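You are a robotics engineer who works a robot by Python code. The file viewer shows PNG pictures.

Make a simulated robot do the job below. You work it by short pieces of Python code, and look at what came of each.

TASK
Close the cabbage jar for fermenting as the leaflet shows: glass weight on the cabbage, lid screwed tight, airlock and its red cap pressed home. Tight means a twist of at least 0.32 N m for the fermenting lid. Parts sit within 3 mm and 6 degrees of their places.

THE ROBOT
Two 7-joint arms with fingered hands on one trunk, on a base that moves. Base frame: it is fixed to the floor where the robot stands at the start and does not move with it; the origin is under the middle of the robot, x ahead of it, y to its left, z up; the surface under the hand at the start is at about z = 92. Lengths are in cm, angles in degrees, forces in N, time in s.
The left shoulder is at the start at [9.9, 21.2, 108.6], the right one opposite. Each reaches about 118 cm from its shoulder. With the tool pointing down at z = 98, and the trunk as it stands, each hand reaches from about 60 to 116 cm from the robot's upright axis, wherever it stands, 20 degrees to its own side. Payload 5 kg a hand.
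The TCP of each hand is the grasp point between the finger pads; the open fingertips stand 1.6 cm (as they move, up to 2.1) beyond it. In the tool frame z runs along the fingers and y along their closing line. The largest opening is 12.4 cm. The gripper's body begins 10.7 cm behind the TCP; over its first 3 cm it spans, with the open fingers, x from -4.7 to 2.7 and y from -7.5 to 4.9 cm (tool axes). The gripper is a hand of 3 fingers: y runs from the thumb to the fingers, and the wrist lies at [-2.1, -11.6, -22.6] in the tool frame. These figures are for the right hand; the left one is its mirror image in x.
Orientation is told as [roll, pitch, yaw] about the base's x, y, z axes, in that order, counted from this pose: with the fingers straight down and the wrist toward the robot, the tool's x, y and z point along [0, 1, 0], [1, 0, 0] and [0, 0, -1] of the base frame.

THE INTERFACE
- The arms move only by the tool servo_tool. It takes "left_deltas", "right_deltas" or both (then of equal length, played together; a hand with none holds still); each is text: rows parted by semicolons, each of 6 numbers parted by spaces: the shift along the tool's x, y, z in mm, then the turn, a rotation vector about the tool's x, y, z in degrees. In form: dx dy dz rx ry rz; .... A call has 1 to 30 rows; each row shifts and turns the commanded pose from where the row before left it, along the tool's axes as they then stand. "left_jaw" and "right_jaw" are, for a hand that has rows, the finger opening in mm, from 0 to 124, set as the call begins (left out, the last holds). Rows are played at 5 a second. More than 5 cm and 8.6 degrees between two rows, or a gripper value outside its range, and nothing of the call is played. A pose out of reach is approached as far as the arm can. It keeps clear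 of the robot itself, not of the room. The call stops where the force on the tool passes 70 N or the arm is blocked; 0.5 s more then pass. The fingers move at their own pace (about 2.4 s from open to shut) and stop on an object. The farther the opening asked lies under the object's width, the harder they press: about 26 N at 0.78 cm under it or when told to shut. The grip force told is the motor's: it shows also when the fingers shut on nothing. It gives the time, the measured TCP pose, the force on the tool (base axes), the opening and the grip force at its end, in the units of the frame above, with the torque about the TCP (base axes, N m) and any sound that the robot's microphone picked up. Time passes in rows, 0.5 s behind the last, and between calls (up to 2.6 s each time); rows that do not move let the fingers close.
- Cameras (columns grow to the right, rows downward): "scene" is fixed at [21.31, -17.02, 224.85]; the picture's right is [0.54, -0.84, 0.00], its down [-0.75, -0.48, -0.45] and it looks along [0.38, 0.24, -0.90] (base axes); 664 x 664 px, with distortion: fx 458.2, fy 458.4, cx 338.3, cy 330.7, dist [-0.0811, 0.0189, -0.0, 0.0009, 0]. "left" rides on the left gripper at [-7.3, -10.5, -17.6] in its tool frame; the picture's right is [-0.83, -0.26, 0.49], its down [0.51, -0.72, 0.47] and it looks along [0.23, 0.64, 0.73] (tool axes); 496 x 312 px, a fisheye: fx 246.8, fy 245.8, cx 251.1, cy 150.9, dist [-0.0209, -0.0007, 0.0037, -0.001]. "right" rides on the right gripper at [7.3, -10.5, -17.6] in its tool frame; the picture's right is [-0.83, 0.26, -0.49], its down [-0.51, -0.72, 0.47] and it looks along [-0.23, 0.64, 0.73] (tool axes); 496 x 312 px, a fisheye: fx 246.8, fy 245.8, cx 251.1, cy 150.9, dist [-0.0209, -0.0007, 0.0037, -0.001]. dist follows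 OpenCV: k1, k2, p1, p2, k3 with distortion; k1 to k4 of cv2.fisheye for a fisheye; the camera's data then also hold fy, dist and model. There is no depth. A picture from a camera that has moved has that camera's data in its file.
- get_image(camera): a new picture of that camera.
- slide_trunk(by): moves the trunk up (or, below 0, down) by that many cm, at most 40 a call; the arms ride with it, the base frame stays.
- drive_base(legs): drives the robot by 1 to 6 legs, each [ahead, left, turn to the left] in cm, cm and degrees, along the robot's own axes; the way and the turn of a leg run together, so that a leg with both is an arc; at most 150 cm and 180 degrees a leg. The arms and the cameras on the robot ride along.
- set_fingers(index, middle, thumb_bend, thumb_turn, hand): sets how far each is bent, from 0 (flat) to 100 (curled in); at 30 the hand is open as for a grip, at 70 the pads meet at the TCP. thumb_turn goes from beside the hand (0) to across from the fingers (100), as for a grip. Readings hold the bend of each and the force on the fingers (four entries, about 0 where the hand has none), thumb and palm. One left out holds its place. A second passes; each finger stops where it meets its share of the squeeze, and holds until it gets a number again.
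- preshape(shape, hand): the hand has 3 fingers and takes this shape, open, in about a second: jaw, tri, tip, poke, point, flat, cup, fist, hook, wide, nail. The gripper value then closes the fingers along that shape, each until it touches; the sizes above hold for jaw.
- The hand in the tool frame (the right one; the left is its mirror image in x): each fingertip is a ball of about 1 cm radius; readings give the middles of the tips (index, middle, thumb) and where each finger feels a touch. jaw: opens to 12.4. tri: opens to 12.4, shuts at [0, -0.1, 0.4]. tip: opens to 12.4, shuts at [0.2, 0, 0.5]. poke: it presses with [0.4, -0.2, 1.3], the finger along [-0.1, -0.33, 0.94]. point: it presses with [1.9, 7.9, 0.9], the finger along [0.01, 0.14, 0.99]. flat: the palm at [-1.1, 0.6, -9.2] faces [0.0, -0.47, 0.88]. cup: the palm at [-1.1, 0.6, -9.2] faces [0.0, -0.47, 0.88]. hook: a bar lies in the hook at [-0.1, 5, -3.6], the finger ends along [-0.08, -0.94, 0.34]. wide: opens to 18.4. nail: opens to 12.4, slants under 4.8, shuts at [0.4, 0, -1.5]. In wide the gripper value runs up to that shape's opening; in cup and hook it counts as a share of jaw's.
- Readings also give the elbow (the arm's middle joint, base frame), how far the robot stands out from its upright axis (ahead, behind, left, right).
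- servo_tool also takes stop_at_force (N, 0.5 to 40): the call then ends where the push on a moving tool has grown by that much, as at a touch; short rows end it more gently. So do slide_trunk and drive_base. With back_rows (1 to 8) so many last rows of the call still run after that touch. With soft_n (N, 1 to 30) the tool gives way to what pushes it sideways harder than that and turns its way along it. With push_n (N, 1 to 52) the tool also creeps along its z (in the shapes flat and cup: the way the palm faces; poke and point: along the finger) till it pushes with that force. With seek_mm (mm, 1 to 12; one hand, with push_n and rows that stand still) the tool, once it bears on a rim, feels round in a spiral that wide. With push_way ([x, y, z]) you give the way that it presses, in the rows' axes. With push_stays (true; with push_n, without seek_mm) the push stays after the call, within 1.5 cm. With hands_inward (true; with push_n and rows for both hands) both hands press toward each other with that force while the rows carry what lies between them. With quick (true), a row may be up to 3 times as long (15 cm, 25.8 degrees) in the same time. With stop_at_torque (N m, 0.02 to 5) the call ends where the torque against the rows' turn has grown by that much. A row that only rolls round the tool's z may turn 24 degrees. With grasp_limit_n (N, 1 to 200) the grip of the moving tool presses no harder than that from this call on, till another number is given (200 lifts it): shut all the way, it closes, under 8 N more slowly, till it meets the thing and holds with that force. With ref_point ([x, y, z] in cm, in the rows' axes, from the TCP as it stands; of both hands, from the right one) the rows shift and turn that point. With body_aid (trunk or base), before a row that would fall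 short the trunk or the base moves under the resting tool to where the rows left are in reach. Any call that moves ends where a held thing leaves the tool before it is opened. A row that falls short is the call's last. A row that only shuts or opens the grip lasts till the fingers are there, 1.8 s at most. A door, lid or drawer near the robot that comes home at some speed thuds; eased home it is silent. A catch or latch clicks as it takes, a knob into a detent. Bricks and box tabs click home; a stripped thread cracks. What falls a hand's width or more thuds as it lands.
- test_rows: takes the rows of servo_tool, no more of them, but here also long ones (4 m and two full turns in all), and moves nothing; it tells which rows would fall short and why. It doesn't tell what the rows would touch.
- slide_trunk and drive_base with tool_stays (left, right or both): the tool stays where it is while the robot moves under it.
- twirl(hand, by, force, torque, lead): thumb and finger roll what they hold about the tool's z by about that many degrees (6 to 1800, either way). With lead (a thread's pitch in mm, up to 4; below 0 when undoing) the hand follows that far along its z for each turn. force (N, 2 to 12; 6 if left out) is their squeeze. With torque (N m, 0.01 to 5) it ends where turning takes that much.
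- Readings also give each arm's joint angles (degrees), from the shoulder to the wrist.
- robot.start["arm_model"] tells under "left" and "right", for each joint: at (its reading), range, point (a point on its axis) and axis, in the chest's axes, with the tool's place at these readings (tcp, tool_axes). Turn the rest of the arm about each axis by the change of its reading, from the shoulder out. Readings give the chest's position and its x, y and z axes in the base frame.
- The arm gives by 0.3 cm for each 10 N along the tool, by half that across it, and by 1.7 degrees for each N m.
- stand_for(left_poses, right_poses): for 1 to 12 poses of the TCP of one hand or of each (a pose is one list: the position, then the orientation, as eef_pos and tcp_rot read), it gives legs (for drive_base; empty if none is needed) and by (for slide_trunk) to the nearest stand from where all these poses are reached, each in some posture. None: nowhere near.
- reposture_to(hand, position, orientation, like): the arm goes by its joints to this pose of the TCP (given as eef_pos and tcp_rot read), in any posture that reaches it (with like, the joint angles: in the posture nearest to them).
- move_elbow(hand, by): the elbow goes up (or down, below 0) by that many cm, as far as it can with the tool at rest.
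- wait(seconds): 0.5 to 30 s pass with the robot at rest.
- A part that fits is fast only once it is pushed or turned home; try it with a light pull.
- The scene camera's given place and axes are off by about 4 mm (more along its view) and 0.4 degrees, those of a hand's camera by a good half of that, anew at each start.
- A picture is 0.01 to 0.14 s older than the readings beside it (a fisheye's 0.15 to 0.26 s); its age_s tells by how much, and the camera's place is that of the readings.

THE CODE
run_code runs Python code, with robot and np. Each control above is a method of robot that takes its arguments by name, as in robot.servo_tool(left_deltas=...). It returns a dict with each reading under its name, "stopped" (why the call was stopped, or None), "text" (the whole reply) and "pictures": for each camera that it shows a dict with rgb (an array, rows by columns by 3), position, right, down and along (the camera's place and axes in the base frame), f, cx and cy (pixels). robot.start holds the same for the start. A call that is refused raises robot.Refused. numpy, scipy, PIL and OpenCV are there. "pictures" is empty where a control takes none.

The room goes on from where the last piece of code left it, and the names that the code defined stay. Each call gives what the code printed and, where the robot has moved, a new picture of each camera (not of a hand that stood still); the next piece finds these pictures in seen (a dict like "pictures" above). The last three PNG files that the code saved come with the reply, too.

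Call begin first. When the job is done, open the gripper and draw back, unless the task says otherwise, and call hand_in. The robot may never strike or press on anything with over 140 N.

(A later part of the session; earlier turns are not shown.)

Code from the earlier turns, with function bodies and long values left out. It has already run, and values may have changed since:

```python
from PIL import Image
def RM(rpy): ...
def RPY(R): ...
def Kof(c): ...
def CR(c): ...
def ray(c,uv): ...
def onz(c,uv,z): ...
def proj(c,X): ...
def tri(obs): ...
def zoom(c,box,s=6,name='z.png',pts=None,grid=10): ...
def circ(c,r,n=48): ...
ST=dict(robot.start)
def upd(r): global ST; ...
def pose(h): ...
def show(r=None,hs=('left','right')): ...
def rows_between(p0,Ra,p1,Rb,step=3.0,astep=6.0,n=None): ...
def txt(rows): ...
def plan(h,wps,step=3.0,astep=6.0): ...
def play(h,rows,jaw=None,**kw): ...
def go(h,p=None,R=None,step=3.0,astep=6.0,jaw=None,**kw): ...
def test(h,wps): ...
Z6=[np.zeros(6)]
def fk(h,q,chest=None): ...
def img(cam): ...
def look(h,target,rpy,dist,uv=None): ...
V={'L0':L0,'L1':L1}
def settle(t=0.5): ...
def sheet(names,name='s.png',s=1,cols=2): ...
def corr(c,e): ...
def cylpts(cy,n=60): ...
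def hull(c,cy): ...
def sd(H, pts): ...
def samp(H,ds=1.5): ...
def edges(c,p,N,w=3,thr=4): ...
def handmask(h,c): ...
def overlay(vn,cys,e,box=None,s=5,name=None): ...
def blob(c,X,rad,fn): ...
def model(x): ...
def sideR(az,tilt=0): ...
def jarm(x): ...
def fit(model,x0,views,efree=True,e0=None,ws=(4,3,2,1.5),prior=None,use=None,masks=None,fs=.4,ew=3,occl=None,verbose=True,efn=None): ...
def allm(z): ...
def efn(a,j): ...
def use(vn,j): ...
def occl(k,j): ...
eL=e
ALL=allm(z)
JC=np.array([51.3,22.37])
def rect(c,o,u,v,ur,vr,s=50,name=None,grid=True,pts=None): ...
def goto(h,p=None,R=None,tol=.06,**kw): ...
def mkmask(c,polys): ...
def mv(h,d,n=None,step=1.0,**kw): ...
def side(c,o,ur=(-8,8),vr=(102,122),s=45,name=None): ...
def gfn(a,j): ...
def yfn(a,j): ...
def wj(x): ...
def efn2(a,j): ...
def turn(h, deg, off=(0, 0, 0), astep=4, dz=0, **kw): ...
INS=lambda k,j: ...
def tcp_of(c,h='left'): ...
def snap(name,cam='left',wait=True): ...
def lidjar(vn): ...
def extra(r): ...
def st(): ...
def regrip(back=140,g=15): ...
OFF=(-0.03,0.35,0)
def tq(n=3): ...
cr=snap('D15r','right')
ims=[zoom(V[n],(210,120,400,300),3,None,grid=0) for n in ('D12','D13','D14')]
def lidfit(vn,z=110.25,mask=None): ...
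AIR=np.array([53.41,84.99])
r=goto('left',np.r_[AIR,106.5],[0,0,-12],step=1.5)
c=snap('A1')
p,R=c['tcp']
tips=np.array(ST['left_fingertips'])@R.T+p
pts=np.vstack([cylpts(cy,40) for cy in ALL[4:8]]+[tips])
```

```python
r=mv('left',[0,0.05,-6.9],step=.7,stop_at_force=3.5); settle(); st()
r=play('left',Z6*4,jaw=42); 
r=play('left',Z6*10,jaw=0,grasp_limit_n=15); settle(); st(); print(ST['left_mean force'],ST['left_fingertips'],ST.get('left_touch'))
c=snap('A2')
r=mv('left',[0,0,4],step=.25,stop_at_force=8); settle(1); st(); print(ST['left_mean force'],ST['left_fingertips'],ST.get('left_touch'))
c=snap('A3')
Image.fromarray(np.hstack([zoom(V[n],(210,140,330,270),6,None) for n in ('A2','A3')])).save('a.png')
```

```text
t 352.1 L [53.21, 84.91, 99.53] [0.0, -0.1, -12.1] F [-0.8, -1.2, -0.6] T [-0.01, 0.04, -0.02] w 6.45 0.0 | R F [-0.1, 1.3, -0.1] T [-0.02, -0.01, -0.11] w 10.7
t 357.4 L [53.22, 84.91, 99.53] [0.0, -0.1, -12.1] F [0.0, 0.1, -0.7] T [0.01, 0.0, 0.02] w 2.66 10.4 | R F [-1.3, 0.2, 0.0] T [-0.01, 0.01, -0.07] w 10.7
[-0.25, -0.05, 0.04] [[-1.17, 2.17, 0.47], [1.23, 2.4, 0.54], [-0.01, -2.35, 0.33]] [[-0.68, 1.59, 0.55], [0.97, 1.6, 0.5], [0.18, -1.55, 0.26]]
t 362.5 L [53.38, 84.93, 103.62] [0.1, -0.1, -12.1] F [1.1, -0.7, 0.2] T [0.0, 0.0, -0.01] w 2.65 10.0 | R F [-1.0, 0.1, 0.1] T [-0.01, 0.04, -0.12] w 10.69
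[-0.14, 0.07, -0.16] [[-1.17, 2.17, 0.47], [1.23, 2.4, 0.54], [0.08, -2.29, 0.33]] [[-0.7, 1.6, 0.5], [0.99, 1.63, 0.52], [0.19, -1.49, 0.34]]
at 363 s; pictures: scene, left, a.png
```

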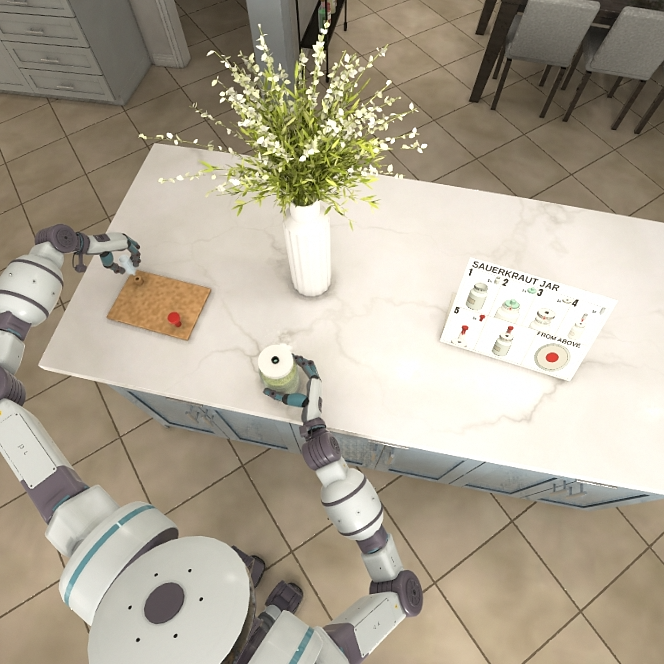

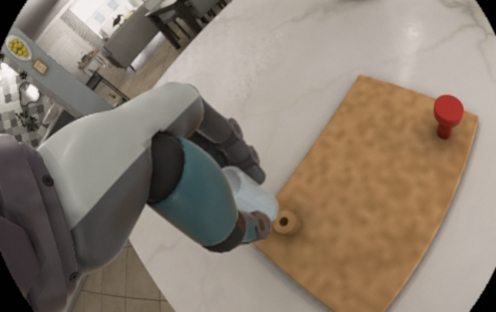

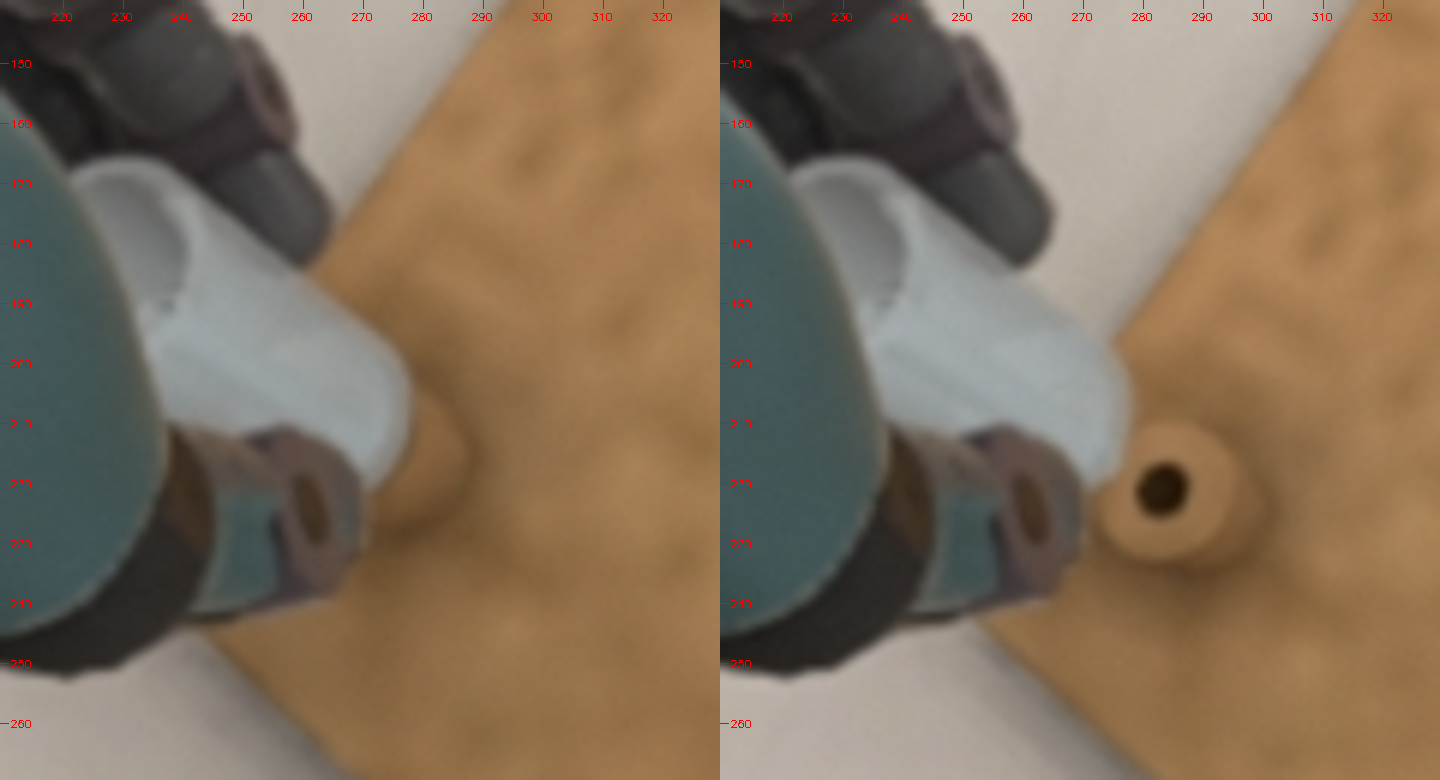

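```python
G=np.array([51.23,22.72])
r=mv('left',[0,0,8],step=1.5)
r=play('left',plan('left',[([52,65,123],None),(np.r_[G,123],[0,0,-35])],step=2.5,astep=3))
r=goto('left',np.r_[G,118.2],[0,0,-35],step=1); st()
cl=snap('A4');cr=snap('A4r','right'); side(cr,JC,ur=(-6,6),vr=(107,123),s=60,name='a.png');
zoom(cl,(200,140,360,290),6,'b.png');
```

```text
t 372.6 L [51.18, 22.73, 118.22] [-0.2, -0.1, -35.1] F [-0.5, 0.3, -1.3] T [0.05, 0.0, -0.01] w 2.53 10.4 | R F [-1.6, 0.7, 0.3] T [-0.04, -0.07, -0.03] w 10.63
at 374 s; pictures: scene, left, a.png, b.png
```

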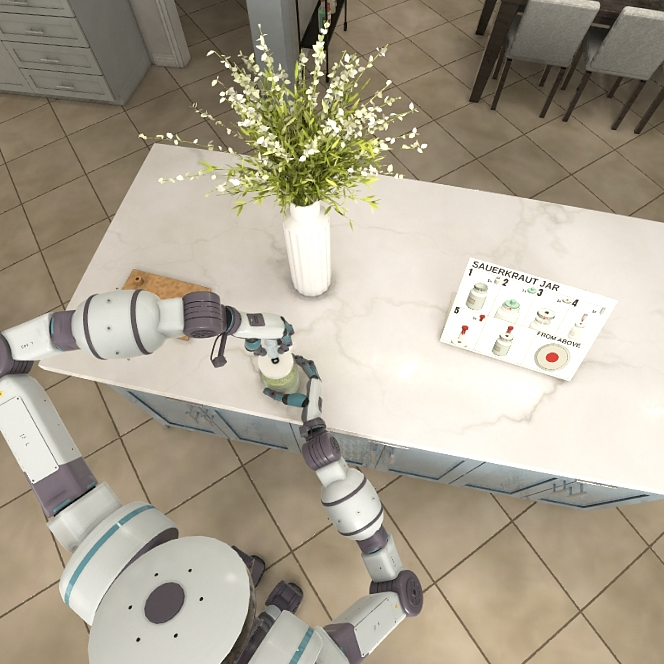

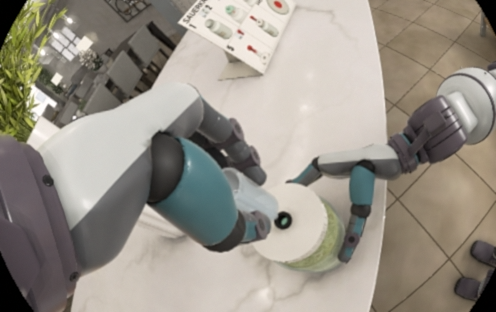

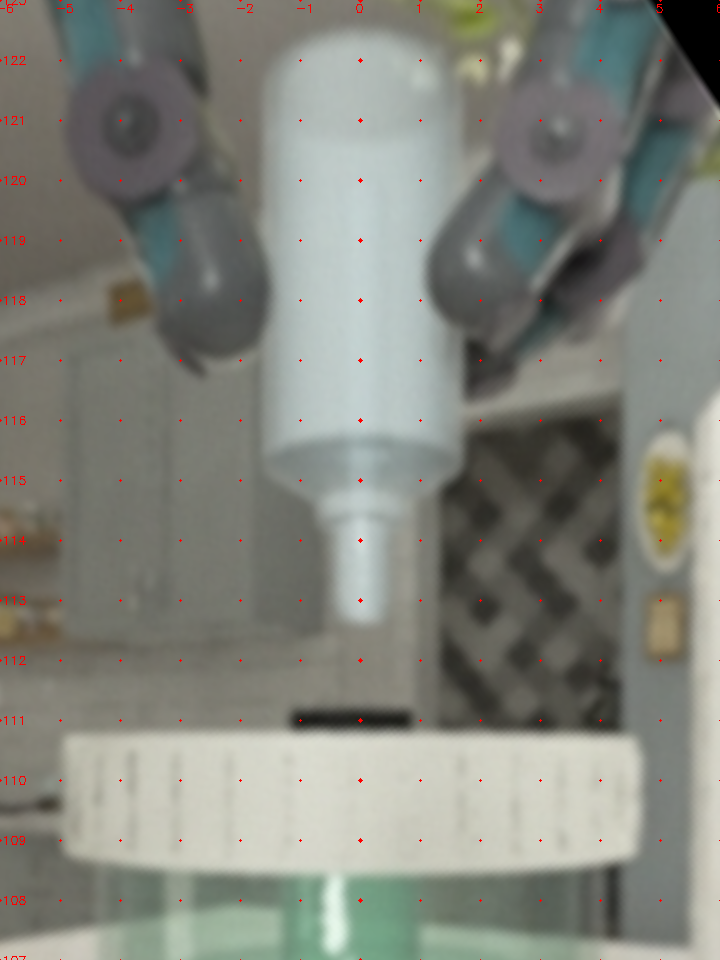

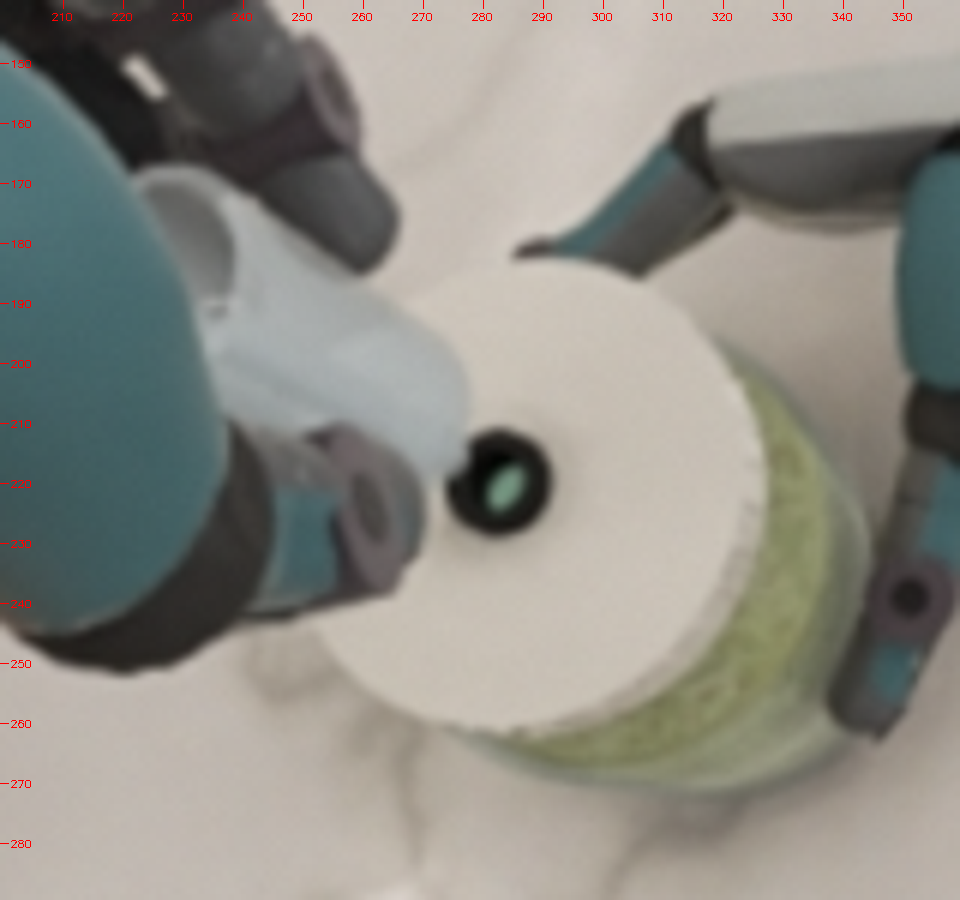

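```python
c=V['A3']; p,R=c['tcp']
xh,_=fit(lambda x:[(x[0],x[1],x[2],95.28,95.29)],[53.4,85,.5],['A3'],efree=False,e0=eL,ws=(3,2,1.5)); STEM=R.T@(np.r_[xh[:2],95.29]-p); print(xh,'stem axis in tool',STEM,RPY(R))
mA=mkmask(c,[[(0,0),(240,140),(268,170),(266,190),(280,200),(279,215),(272,222),(272,235),(262,246),(0,312)]])
def grom(vn):
    c=V[vn]; p,R=c['tcp']; xl=lidfit(vn,mask=mA); g=R.T@(np.r_[xl[:2],110.68]-p); d=R@np.r_[(g-STEM)[:2],0]
    print('lid',xl,'in tool',g,'move by',d,'du',round(d[:2]@[.82,-.58],2),RPY(R),p); return d
d=grom('A4')
pa,Ra=V['A4']['tcp']
pts=np.vstack([circ([0,0,zz],1.66,40)@Ra.T+pa+Ra@np.r_[STEM[:2],0] for zz in (-3.27,3.2)])
zoom(corr(V['A4'],eL),(210,150,310,240),9,'b.png',pts);
```

```text
n 19 med 0.04 rms 0.057
[53.65 85.03  0.53] stem axis in tool [-0.03  0.11  8.11] [  0.07  -0.02 -12.05]
n 143 med 0.137 rms 0.221
lid [51.34 22.49  4.71] in tool [-0.14  0.1   7.5 ] move by [-0.08 -0.09  0.  ] du -0.01 [ -0.13  -0.01 -35.33] [ 51.35  22.68 118.17]
at 374 s; pictures: b.png
```

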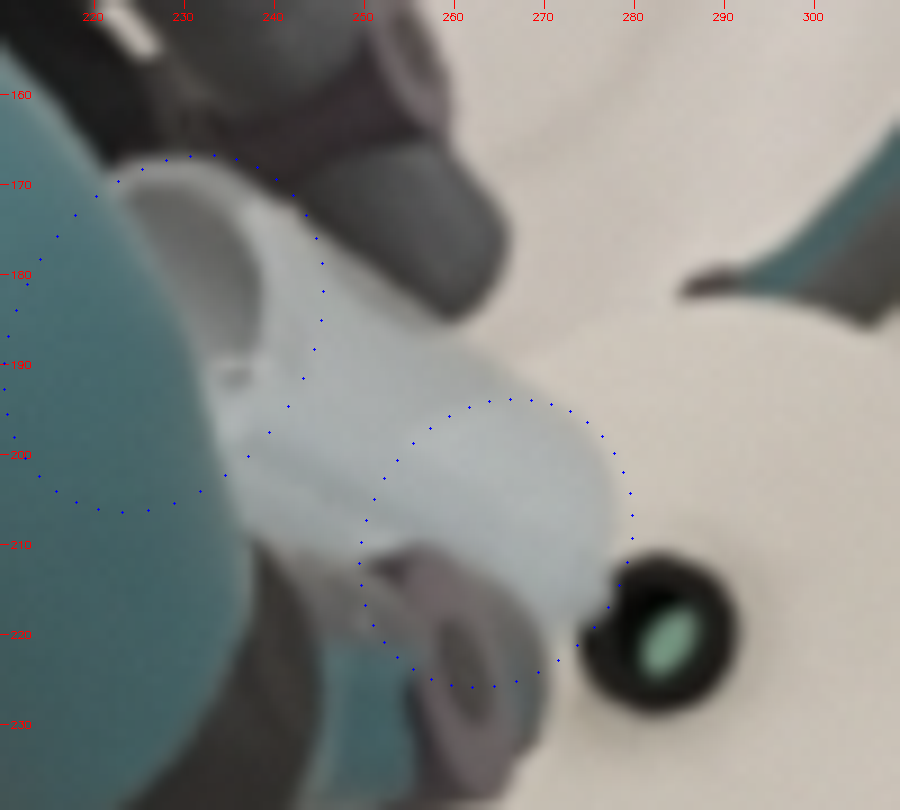

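```python
r=mv('left',[-0.24,-0.09,-1.2],n=4)
cl=snap('A5');cr=snap('A5r','right'); side(cr,JC,ur=(-4,4),vr=(108,118),s=90,name='a.png'); d=grom('A5')
zoom(cl,(230,170,320,250),9,'b.png');
```

```text
n 129 med 0.108 rms 0.253
lid [51.16 22.59  4.68] in tool [0.11 0.29 6.14] move by [ 0.22  0.01 -0.  ] du 0.17 [ -0.15   0.03 -35.38] [ 50.87  22.68 116.83]
at 376 s; pictures: scene, left, a.png, b.png
```

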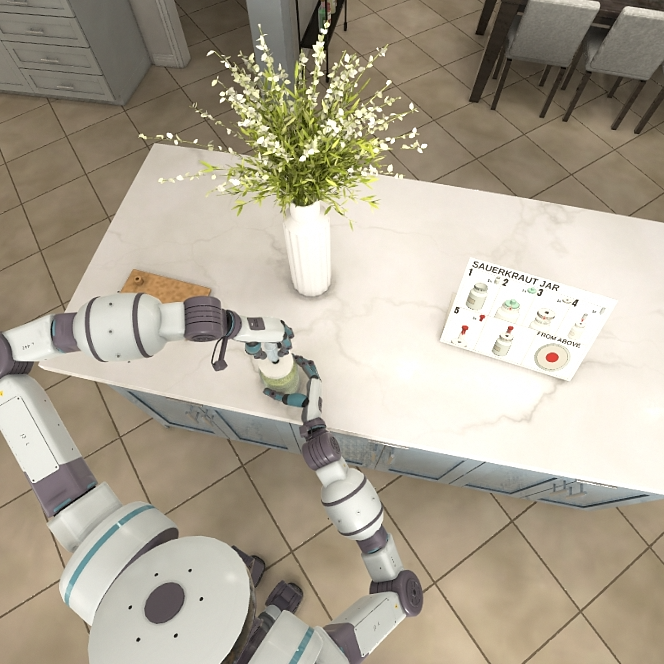

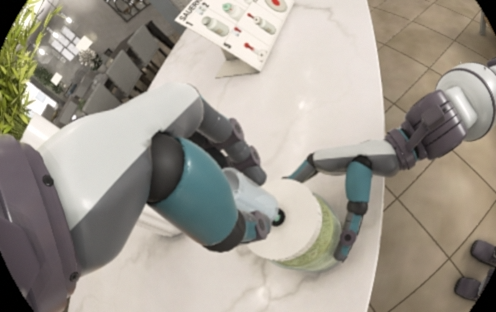

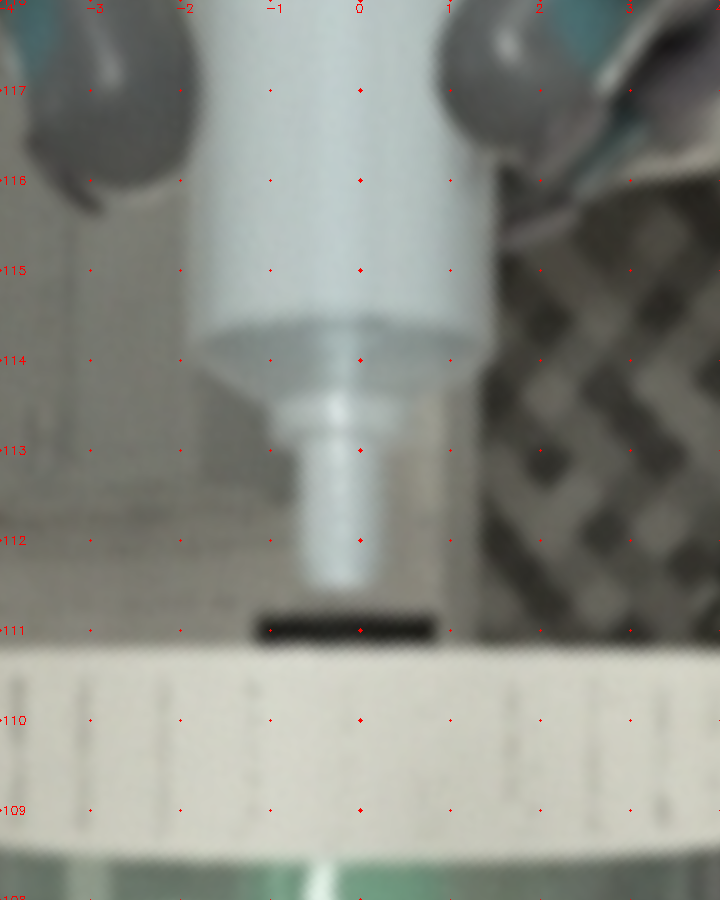

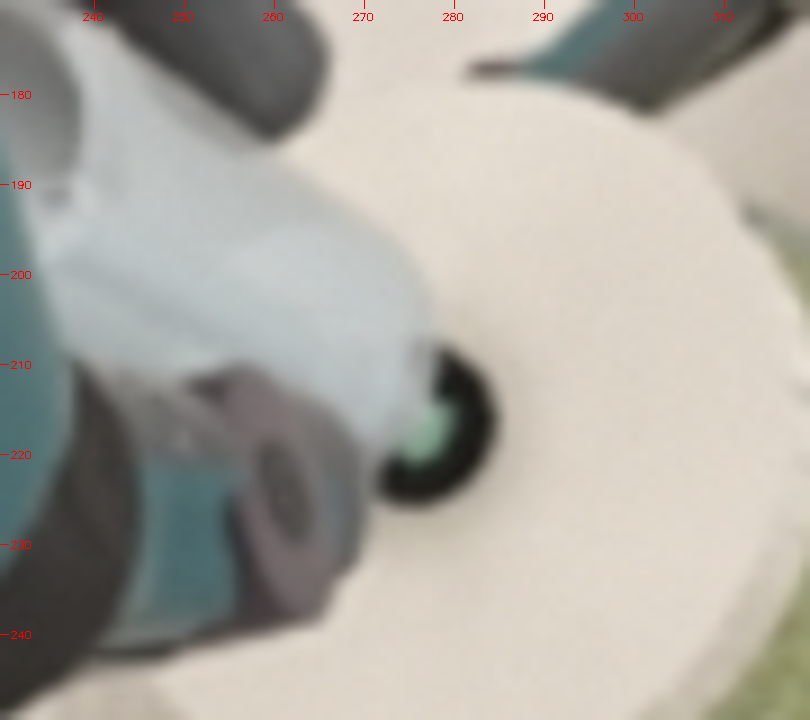

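```python
r=mv('left',[0.09,0.0,0],n=1)
r=mv('left',[0,0,-2.2],step=.08,stop_at_force=5); extra(r); settle(1); st(); print(ST['left_mean force'])
cl=snap('A6');cr=snap('A6r','right'); side(cr,JC,ur=(-4,4),vr=(107,120),s=75,name='a.png');
```

```text
["left joints allow a turn about the tool's z of: [190.0, -150.0]"]
t 383.4 L [50.98, 22.62, 114.86] [-0.2, -0.1, -35.1] F [-0.3, 0.0, 4.8] T [0.0, -0.01, 0.03] w 2.55 15.0 | R F [-0.1, -1.1, -0.2] T [-0.05, 0.03, 0.08] w 10.87
[-0.72, -0.24, 3.54]
at 384 s; pictures: scene, left, a.png
```

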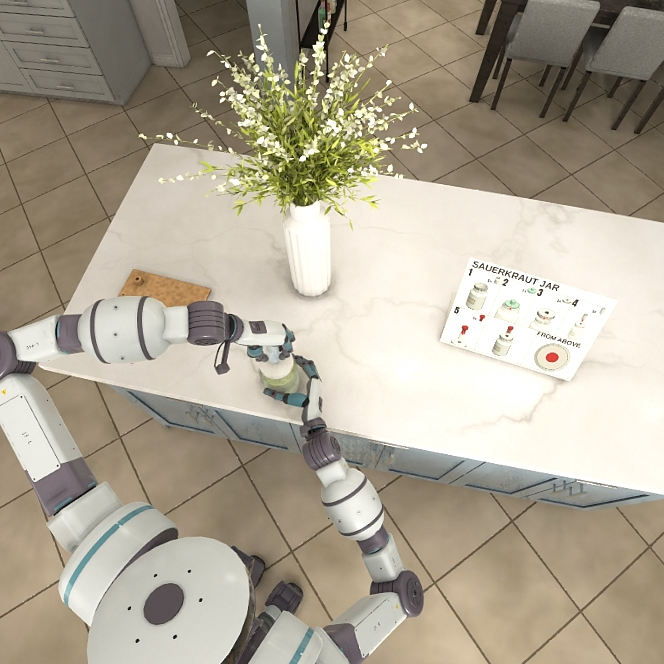

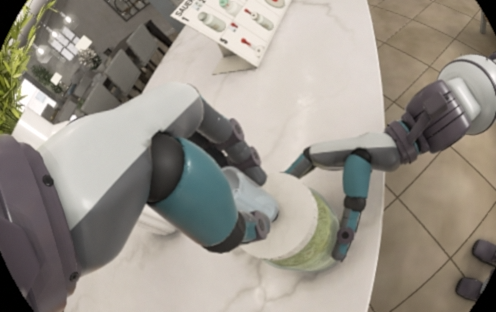

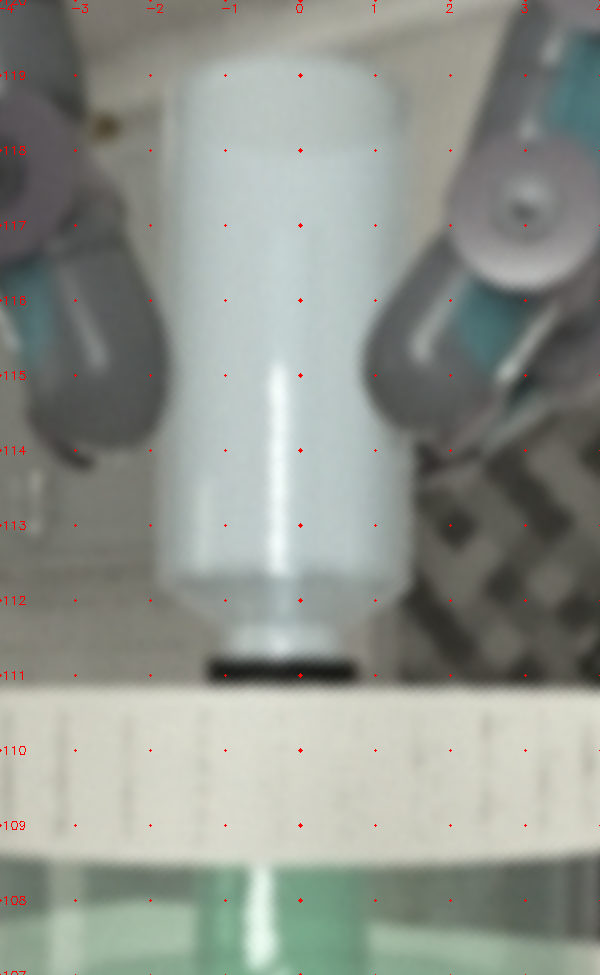

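```python
for i in range(6):
    r=mv('left',[0,0,-0.15],n=3,stop_at_force=10,grasp_limit_n=22); extra(r); settle(.6); print(ST['left_eef_pos'],ST['left_mean force'],ST['left_grip_force'],ST.get('left_touch'))
    if ST['left_mean force'][2]>19: break
cl=snap('A7');cr=snap('A7r','right')
a=side(V['A6r'],JC,ur=(-4,4),vr=(107,120),s=75)[0]; b=side(cr,JC,ur=(-4,4),vr=(107,120),s=75)[0]; Image.fromarray(np.hstack([a,b])).save('a.png')
```

```text
["left joints allow a turn about the tool's z of: [190.0, -150.0]", 'heard: snap']
[50.93, 22.62, 114.82] [-1.89, 0.46, 5.63] 22.2 [[-0.71, 1.54, 0.33], [0.99, 1.61, 0.39], [0.06, -1.59, 0.25]]
["left joints allow a turn about the tool's z of: [190.0, -150.0]"]
[50.97, 22.56, 114.92] [-2.56, 1.2, 7.86] 21.8 [[-0.64, 1.58, 0.42], [0.97, 1.66, 0.42], [0.14, -1.62, 0.32]]
["left joints allow a turn about the tool's z of: [190.0, -150.0]"]
[50.96, 22.57, 114.89] [-2.2, 0.85, 11.61] 22.2 [[-0.76, 1.47, 0.42], [1.0, 1.53, 0.4], [0.11, -1.54, 0.25]]
["left joints allow a turn about the tool's z of: [190.0, -150.0]"]
[50.98, 22.58, 114.87] [-3.76, -0.13, 13.16] 21.6 [[-0.7, 1.51, 0.38], [1.05, 1.65, 0.41], [0.14, -1.51, 0.33]]
["left joints allow a turn about the tool's z of: [190.0, -150.0]"]
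[50.89, 22.45, 114.71] [-2.61, 0.73, 17.75] 21.9 [[-0.73, 1.47, 0.39], [1.02, 1.59, 0.43], [0.05, -1.62, 0.34]]
["left joints allow a turn about the tool's z of: [190.0, -150.0]"]
[50.91, 22.45, 114.7] [-4.3, 0.49, 19.51] 22.4 [[-0.69, 1.39, 0.38], [1.14, 1.55, 0.42], [0.06, -1.57, 0.3]]
at 395 s; pictures: scene, a.png
```

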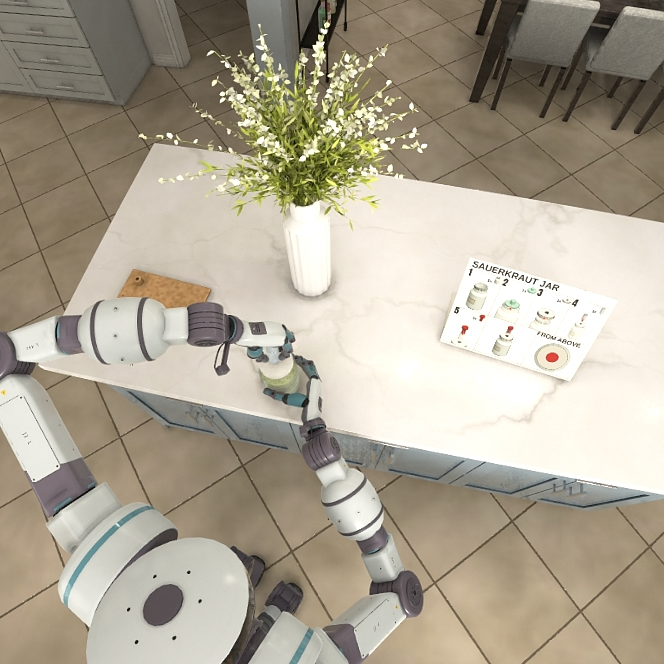

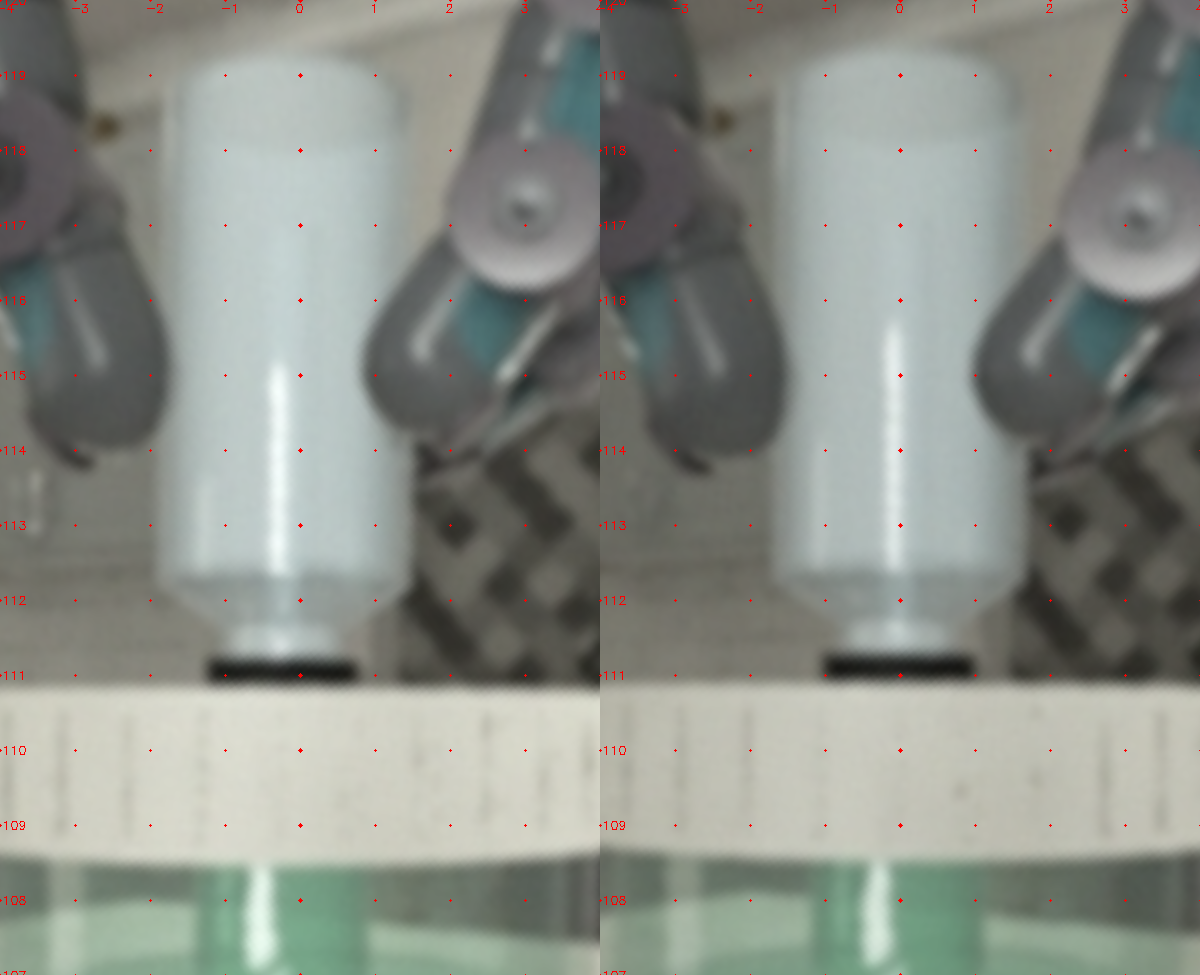

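```python
r=mv('left',[-0.05,0,0.75],n=5); settle(.6); print(ST['left_eef_pos'],ST['left_mean force'])
for i in range(5):
    if ST['left_mean force'][2]<-1.8: break
    r=mv('left',[0,0,0.07],n=2); extra(r); settle(.8); print(ST['left_eef_pos'],ST['left_mean force'])
cr=snap('A8r','right')
r=play('left',Z6*5,jaw=65); extra(r)
r=mv('left',[0,0,8],step=1,stop_at_force=4); st()
cr=snap('A9r','right'); cl=snap('A9')
a=side(V['A8r'],JC,ur=(-4,4),vr=(107,120),s=75)[0]; b=side(cr,JC,ur=(-4,4),vr=(107,120),s=75)[0]; Image.fromarray(np.hstack([a,b])).save('a.png')
```

```text
[50.84, 22.51, 114.77] [-1.55, -0.23, 5.03]
["left joints allow a turn about the tool's z of: [190.0, -150.0]"]
[50.85, 22.51, 114.78] [-1.51, -0.32, 3.27]
["left joints allow a turn about the tool's z of: [190.0, -150.0]"]
[50.87, 22.52, 114.78] [-2.3, -0.91, 2.2]
["left joints allow a turn about the tool's z of: [190.0, -150.0]"]
[50.86, 22.51, 114.77] [-2.22, -1.39, 2.22]
["left joints allow a turn about the tool's z of: [190.0, -150.0]"]
[50.86, 22.51, 114.78] [-2.55, -2.1, 0.24]
["left joints allow a turn about the tool's z of: [190.0, -150.0]"]
[50.86, 22.51, 114.78] [-2.63, -2.03, 0.63]
["left joints allow a turn about the tool's z of: [190.0, -150.0]"]
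t 409.6 L [50.94, 22.66, 122.81] [-0.2, 0.0, -35.3] F [0.2, 0.0, 0.1] T [0.01, 0.03, 0.01] w 6.26 0.1 | R F [0.6, -0.4, 0.5] T [-0.01, -0.05, -0.04] w 10.86
at 411 s; pictures: scene, left, a.png
```

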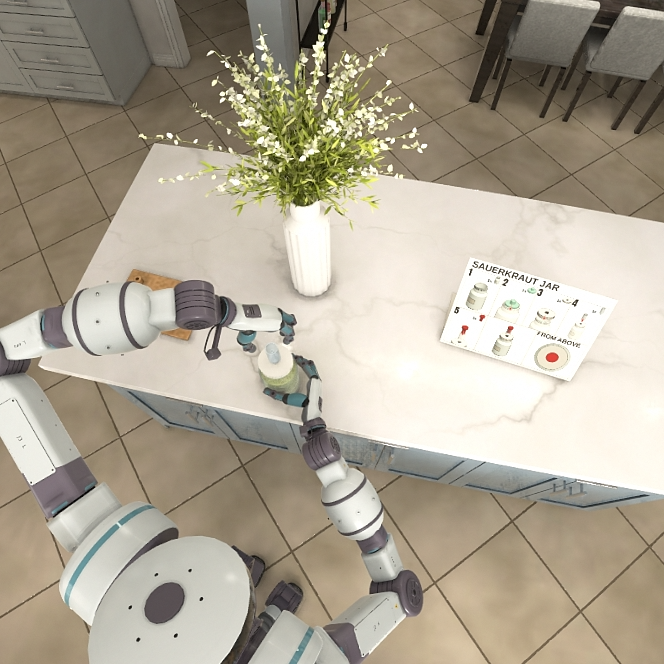

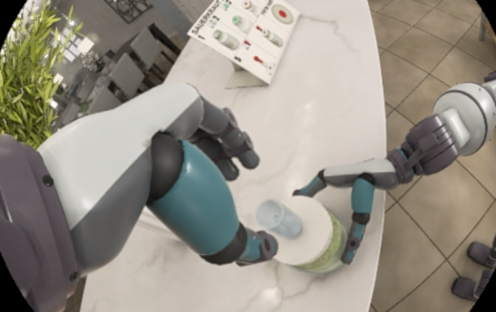

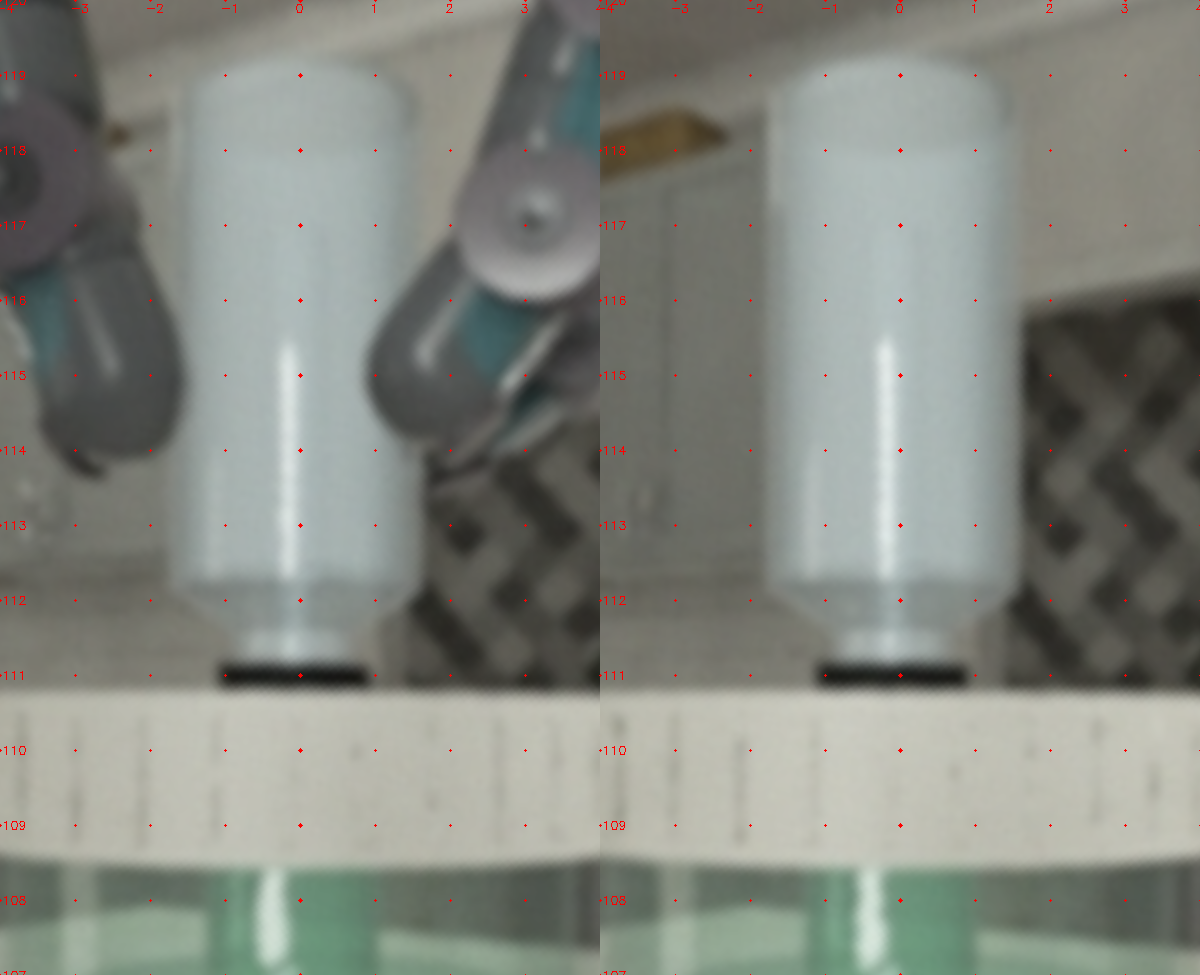

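```python
CAP=np.array([48.55,62.83])
r=mv('left',[0,0,2],step=1)
r=play('left',plan('left',[([50,45,124],None),(np.r_[CAP,110],[0,0,-35])]),jaw=56)
r=goto('left',np.r_[CAP,101.5],[0,0,-35],step=1.5); c=snap('C1'); show(r,['left'])
p,R=c['tcp']; tips=np.array(ST['left_fingertips'])@R.T+p; print(ST['left_fingertips'])
mC=mkmask(c,[[(0,0),(240,140),(240,215),(250,222),(278,226),(278,262),(0,312)]])
def rfn(a,j): g=(a[...,0]-2*a[...,1])*1.5; return np.stack([g,g*0,g*0],-1)
xc,_=fit(lambda x:[(x[0],x[1],x[2],97.2,98.28)],[*CAP,1.81],['C1'],efree=False,e0=eL,masks={'C1':mC},efn=rfn); print(xc,p,R.T@(np.r_[xc[:2],98.28]-p))
pts=np.vstack([cylpts((*xc,97.2,98.28),40),cylpts((*xc[:2],1,93.2,93.3),30),tips])
zoom(corr(c,eL),(200,140,340,280),7,'a.png',pts);
```

```text
left t 419.9 pos [48.64, 62.8, 101.61] rot [-0.2, -0.1, -35.3] F [0.2, -0.1, -0.4] T [0.01, -0.03, 0.02] w 5.57 gf 0.1 
    q [-9.5, 86.7, 41.0, 93.7, 109.8, -63.6, -38.1] elb [-3.61, 69.08, 121.19] ff [0.1, 0.0, 0.1, 0.0, 0.0, 0.0]
[[-1.15, 3.84, 0.48], [1.31, 3.79, 0.48], [-0.03, -3.77, 0.3]]
n 52 med 0.075 rms 0.244
[48.53 62.49  1.83] [ 48.72  62.73 101.44] [-0.29 -0.03  3.16]
at 420 s; pictures: scene, left, a.png
```

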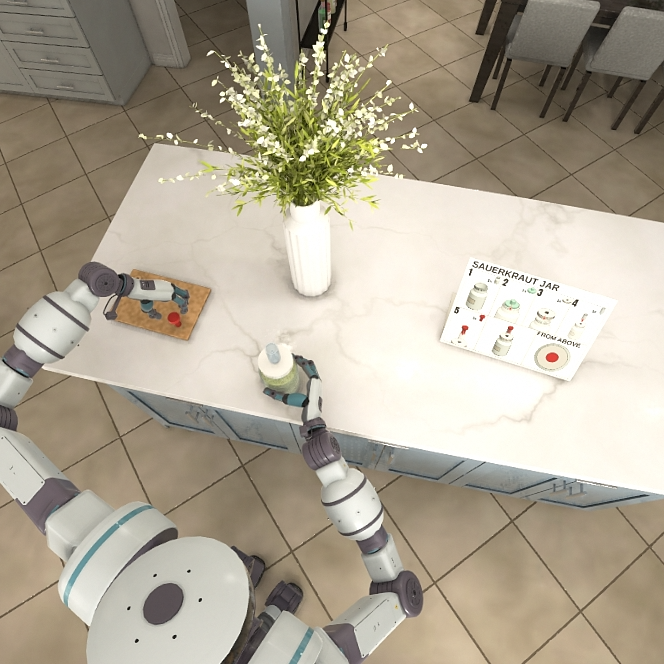

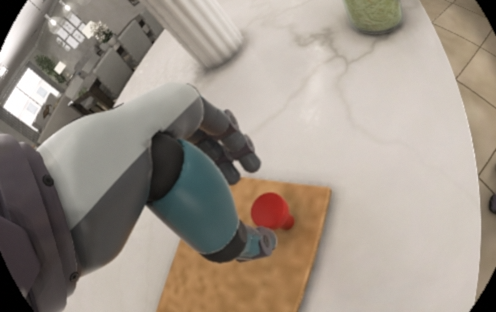

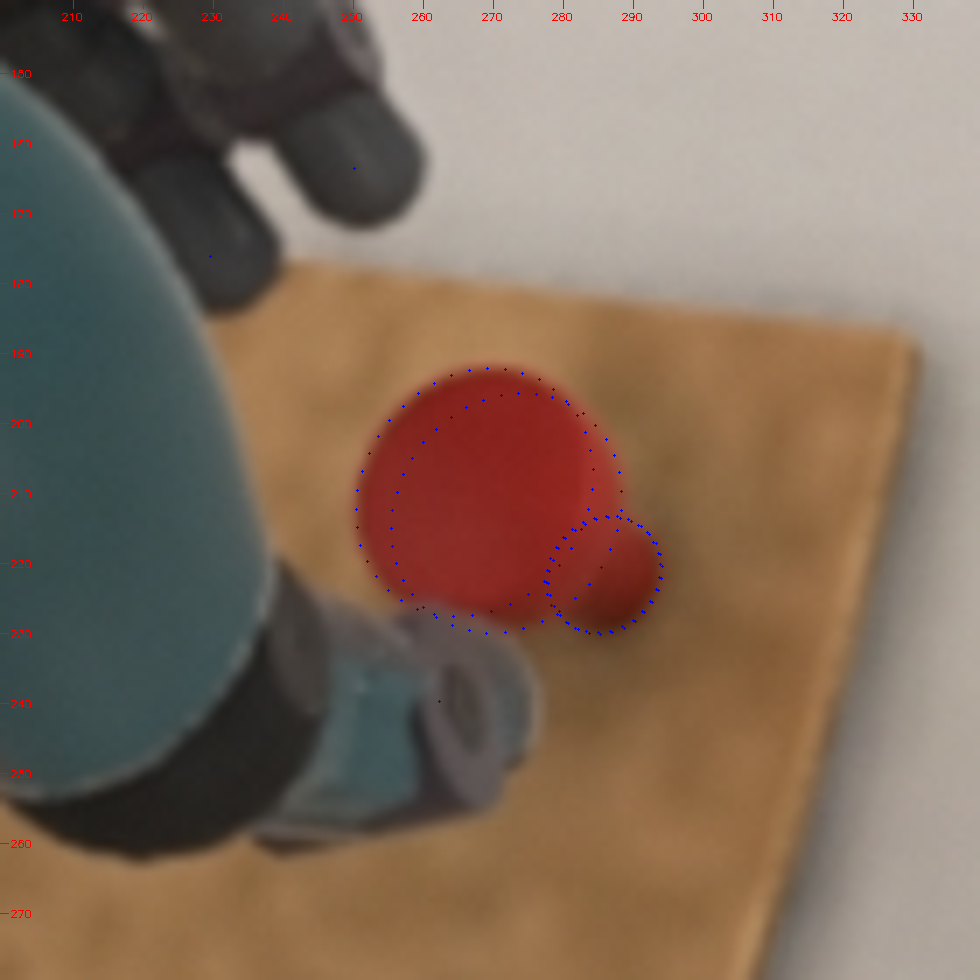

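```python
r=mv('left',[-0.25,-0.18,-1.0],n=2)
r=mv('left',[0,0,-2.25],step=.4); c=snap('C2'); p,R=c['tcp']; st()
xc,_=fit(lambda x:[(x[0],x[1],x[2],97.2,98.28)],[48.5,62.55,1.81],['C2'],efree=False,e0=eL,masks={'C2':mC},efn=rfn); print(xc,p,R.T@(np.r_[xc[:2],98.28]-p))
tips=np.array(ST['left_fingertips'])@R.T+p
pts=np.vstack([cylpts((*xc,97.2,98.28),40),cylpts((*xc[:2],1,93.2,93.3),30),tips])
zoom(corr(c,eL),(200,140,340,280),7,'a.png',pts);
```

```text
t 422.8 L [48.26, 62.64, 98.29] [-0.2, -0.1, -35.3] F [-1.2, 0.5, -0.2] T [-0.01, 0.0, -0.01] w 5.57 0.0 | R F [0.1, 0.8, -0.7] T [-0.02, -0.08, -0.04] w 10.76
n 45 med 0.153 rms 0.272
[48.6  62.73  1.84] [48.26 62.83 98.34] [0.12 0.33 0.06]
at 423 s; pictures: scene, left, a.png
```

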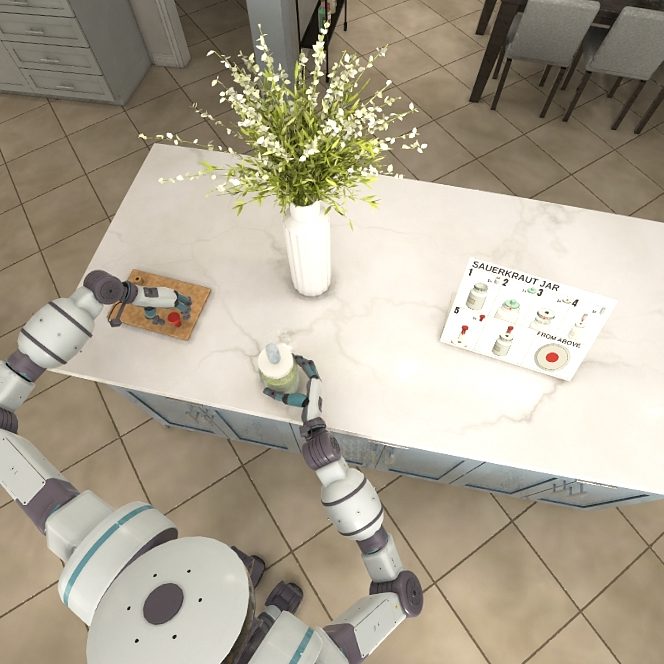

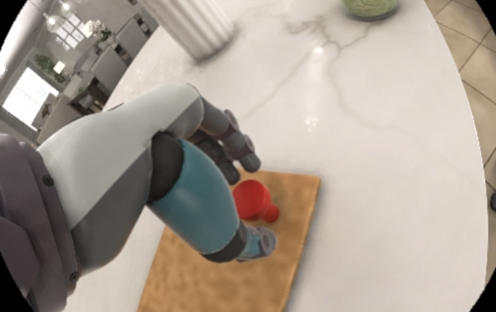

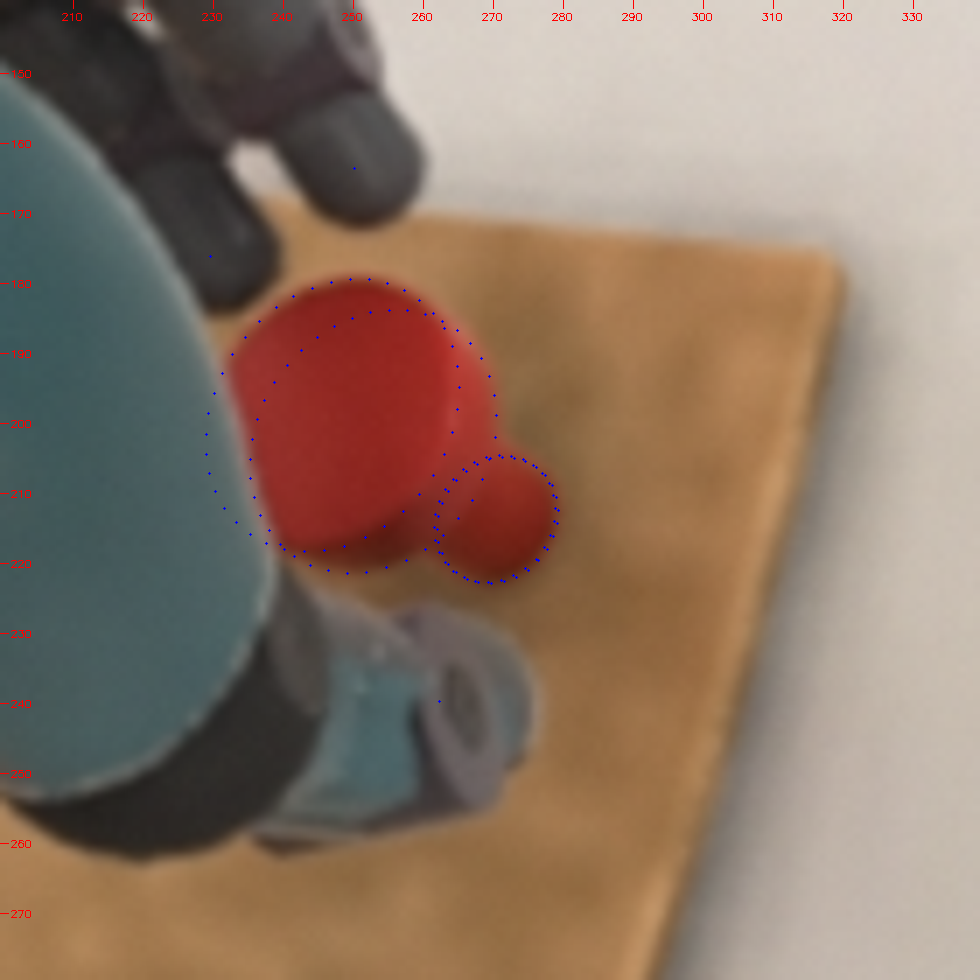

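```python
r=mv('left',[0.15,-0.02,0],n=1)
r=play('left',Z6*12,jaw=0,grasp_limit_n=4); settle(); st(); print(ST['left_fingertips'],ST.get('left_touch'))
r=play('left',Z6*5,grasp_limit_n=10); settle(); st(); print(ST['left_fingertips'],ST.get('left_touch'))
c=snap('C3')
r=mv('left',[0,0,3],step=.5); settle(); st(); print(ST['left_fingertips'],ST.get('left_touch'))
c=snap('C4')
Image.fromarray(np.hstack([zoom(V[n],(210,150,310,250),7,None) for n in ('C3','C4')])).save('a.png')
```

```text
t 427.4 L [48.41, 62.72, 98.36] [-0.2, -0.1, -35.3] F [0.5, -0.3, 0.5] T [-0.01, -0.01, -0.05] w 2.92 3.7 | R F [0.9, 1.2, 0.8] T [0.03, -0.07, -0.09] w 10.81
[[-1.19, 2.26, 0.46], [1.16, 2.48, 0.5], [-0.01, -2.79, 0.45]] [[-0.87, 1.67, 0.45], [0.89, 1.63, 0.51], [0.03, -1.94, 0.35]]
t 429.0 L [48.41, 62.72, 98.34] [-0.2, -0.1, -35.3] F [-0.5, -0.2, -0.3] T [-0.01, 0.01, 0.03] w 2.92 9.7 | R F [0.7, -0.5, 0.2] T [0.06, -0.04, -0.09] w 10.81
[[-1.19, 2.26, 0.46], [1.25, 2.33, 0.44], [-0.15, -2.74, 0.4]] [[-0.93, 1.58, 0.49], [0.93, 1.59, 0.38], [-0.03, -1.92, 0.39]]
t 431.6 L [48.6, 62.71, 101.34] [-0.2, -0.1, -35.3] F [-0.4, -0.2, -0.5] T [-0.04, -0.02, -0.01] w 2.91 10.2 | R F [0.4, 0.0, -0.1] T [-0.01, -0.06, -0.08] w 10.86
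[[-1.19, 2.26, 0.46], [1.3, 2.3, 0.54], [-0.01, -2.72, 0.38]] [[-0.87, 1.56, 0.49], [1.0, 1.61, 0.45], [-0.01, -1.94, 0.25]]
at 432 s; pictures: scene, left, a.png
```

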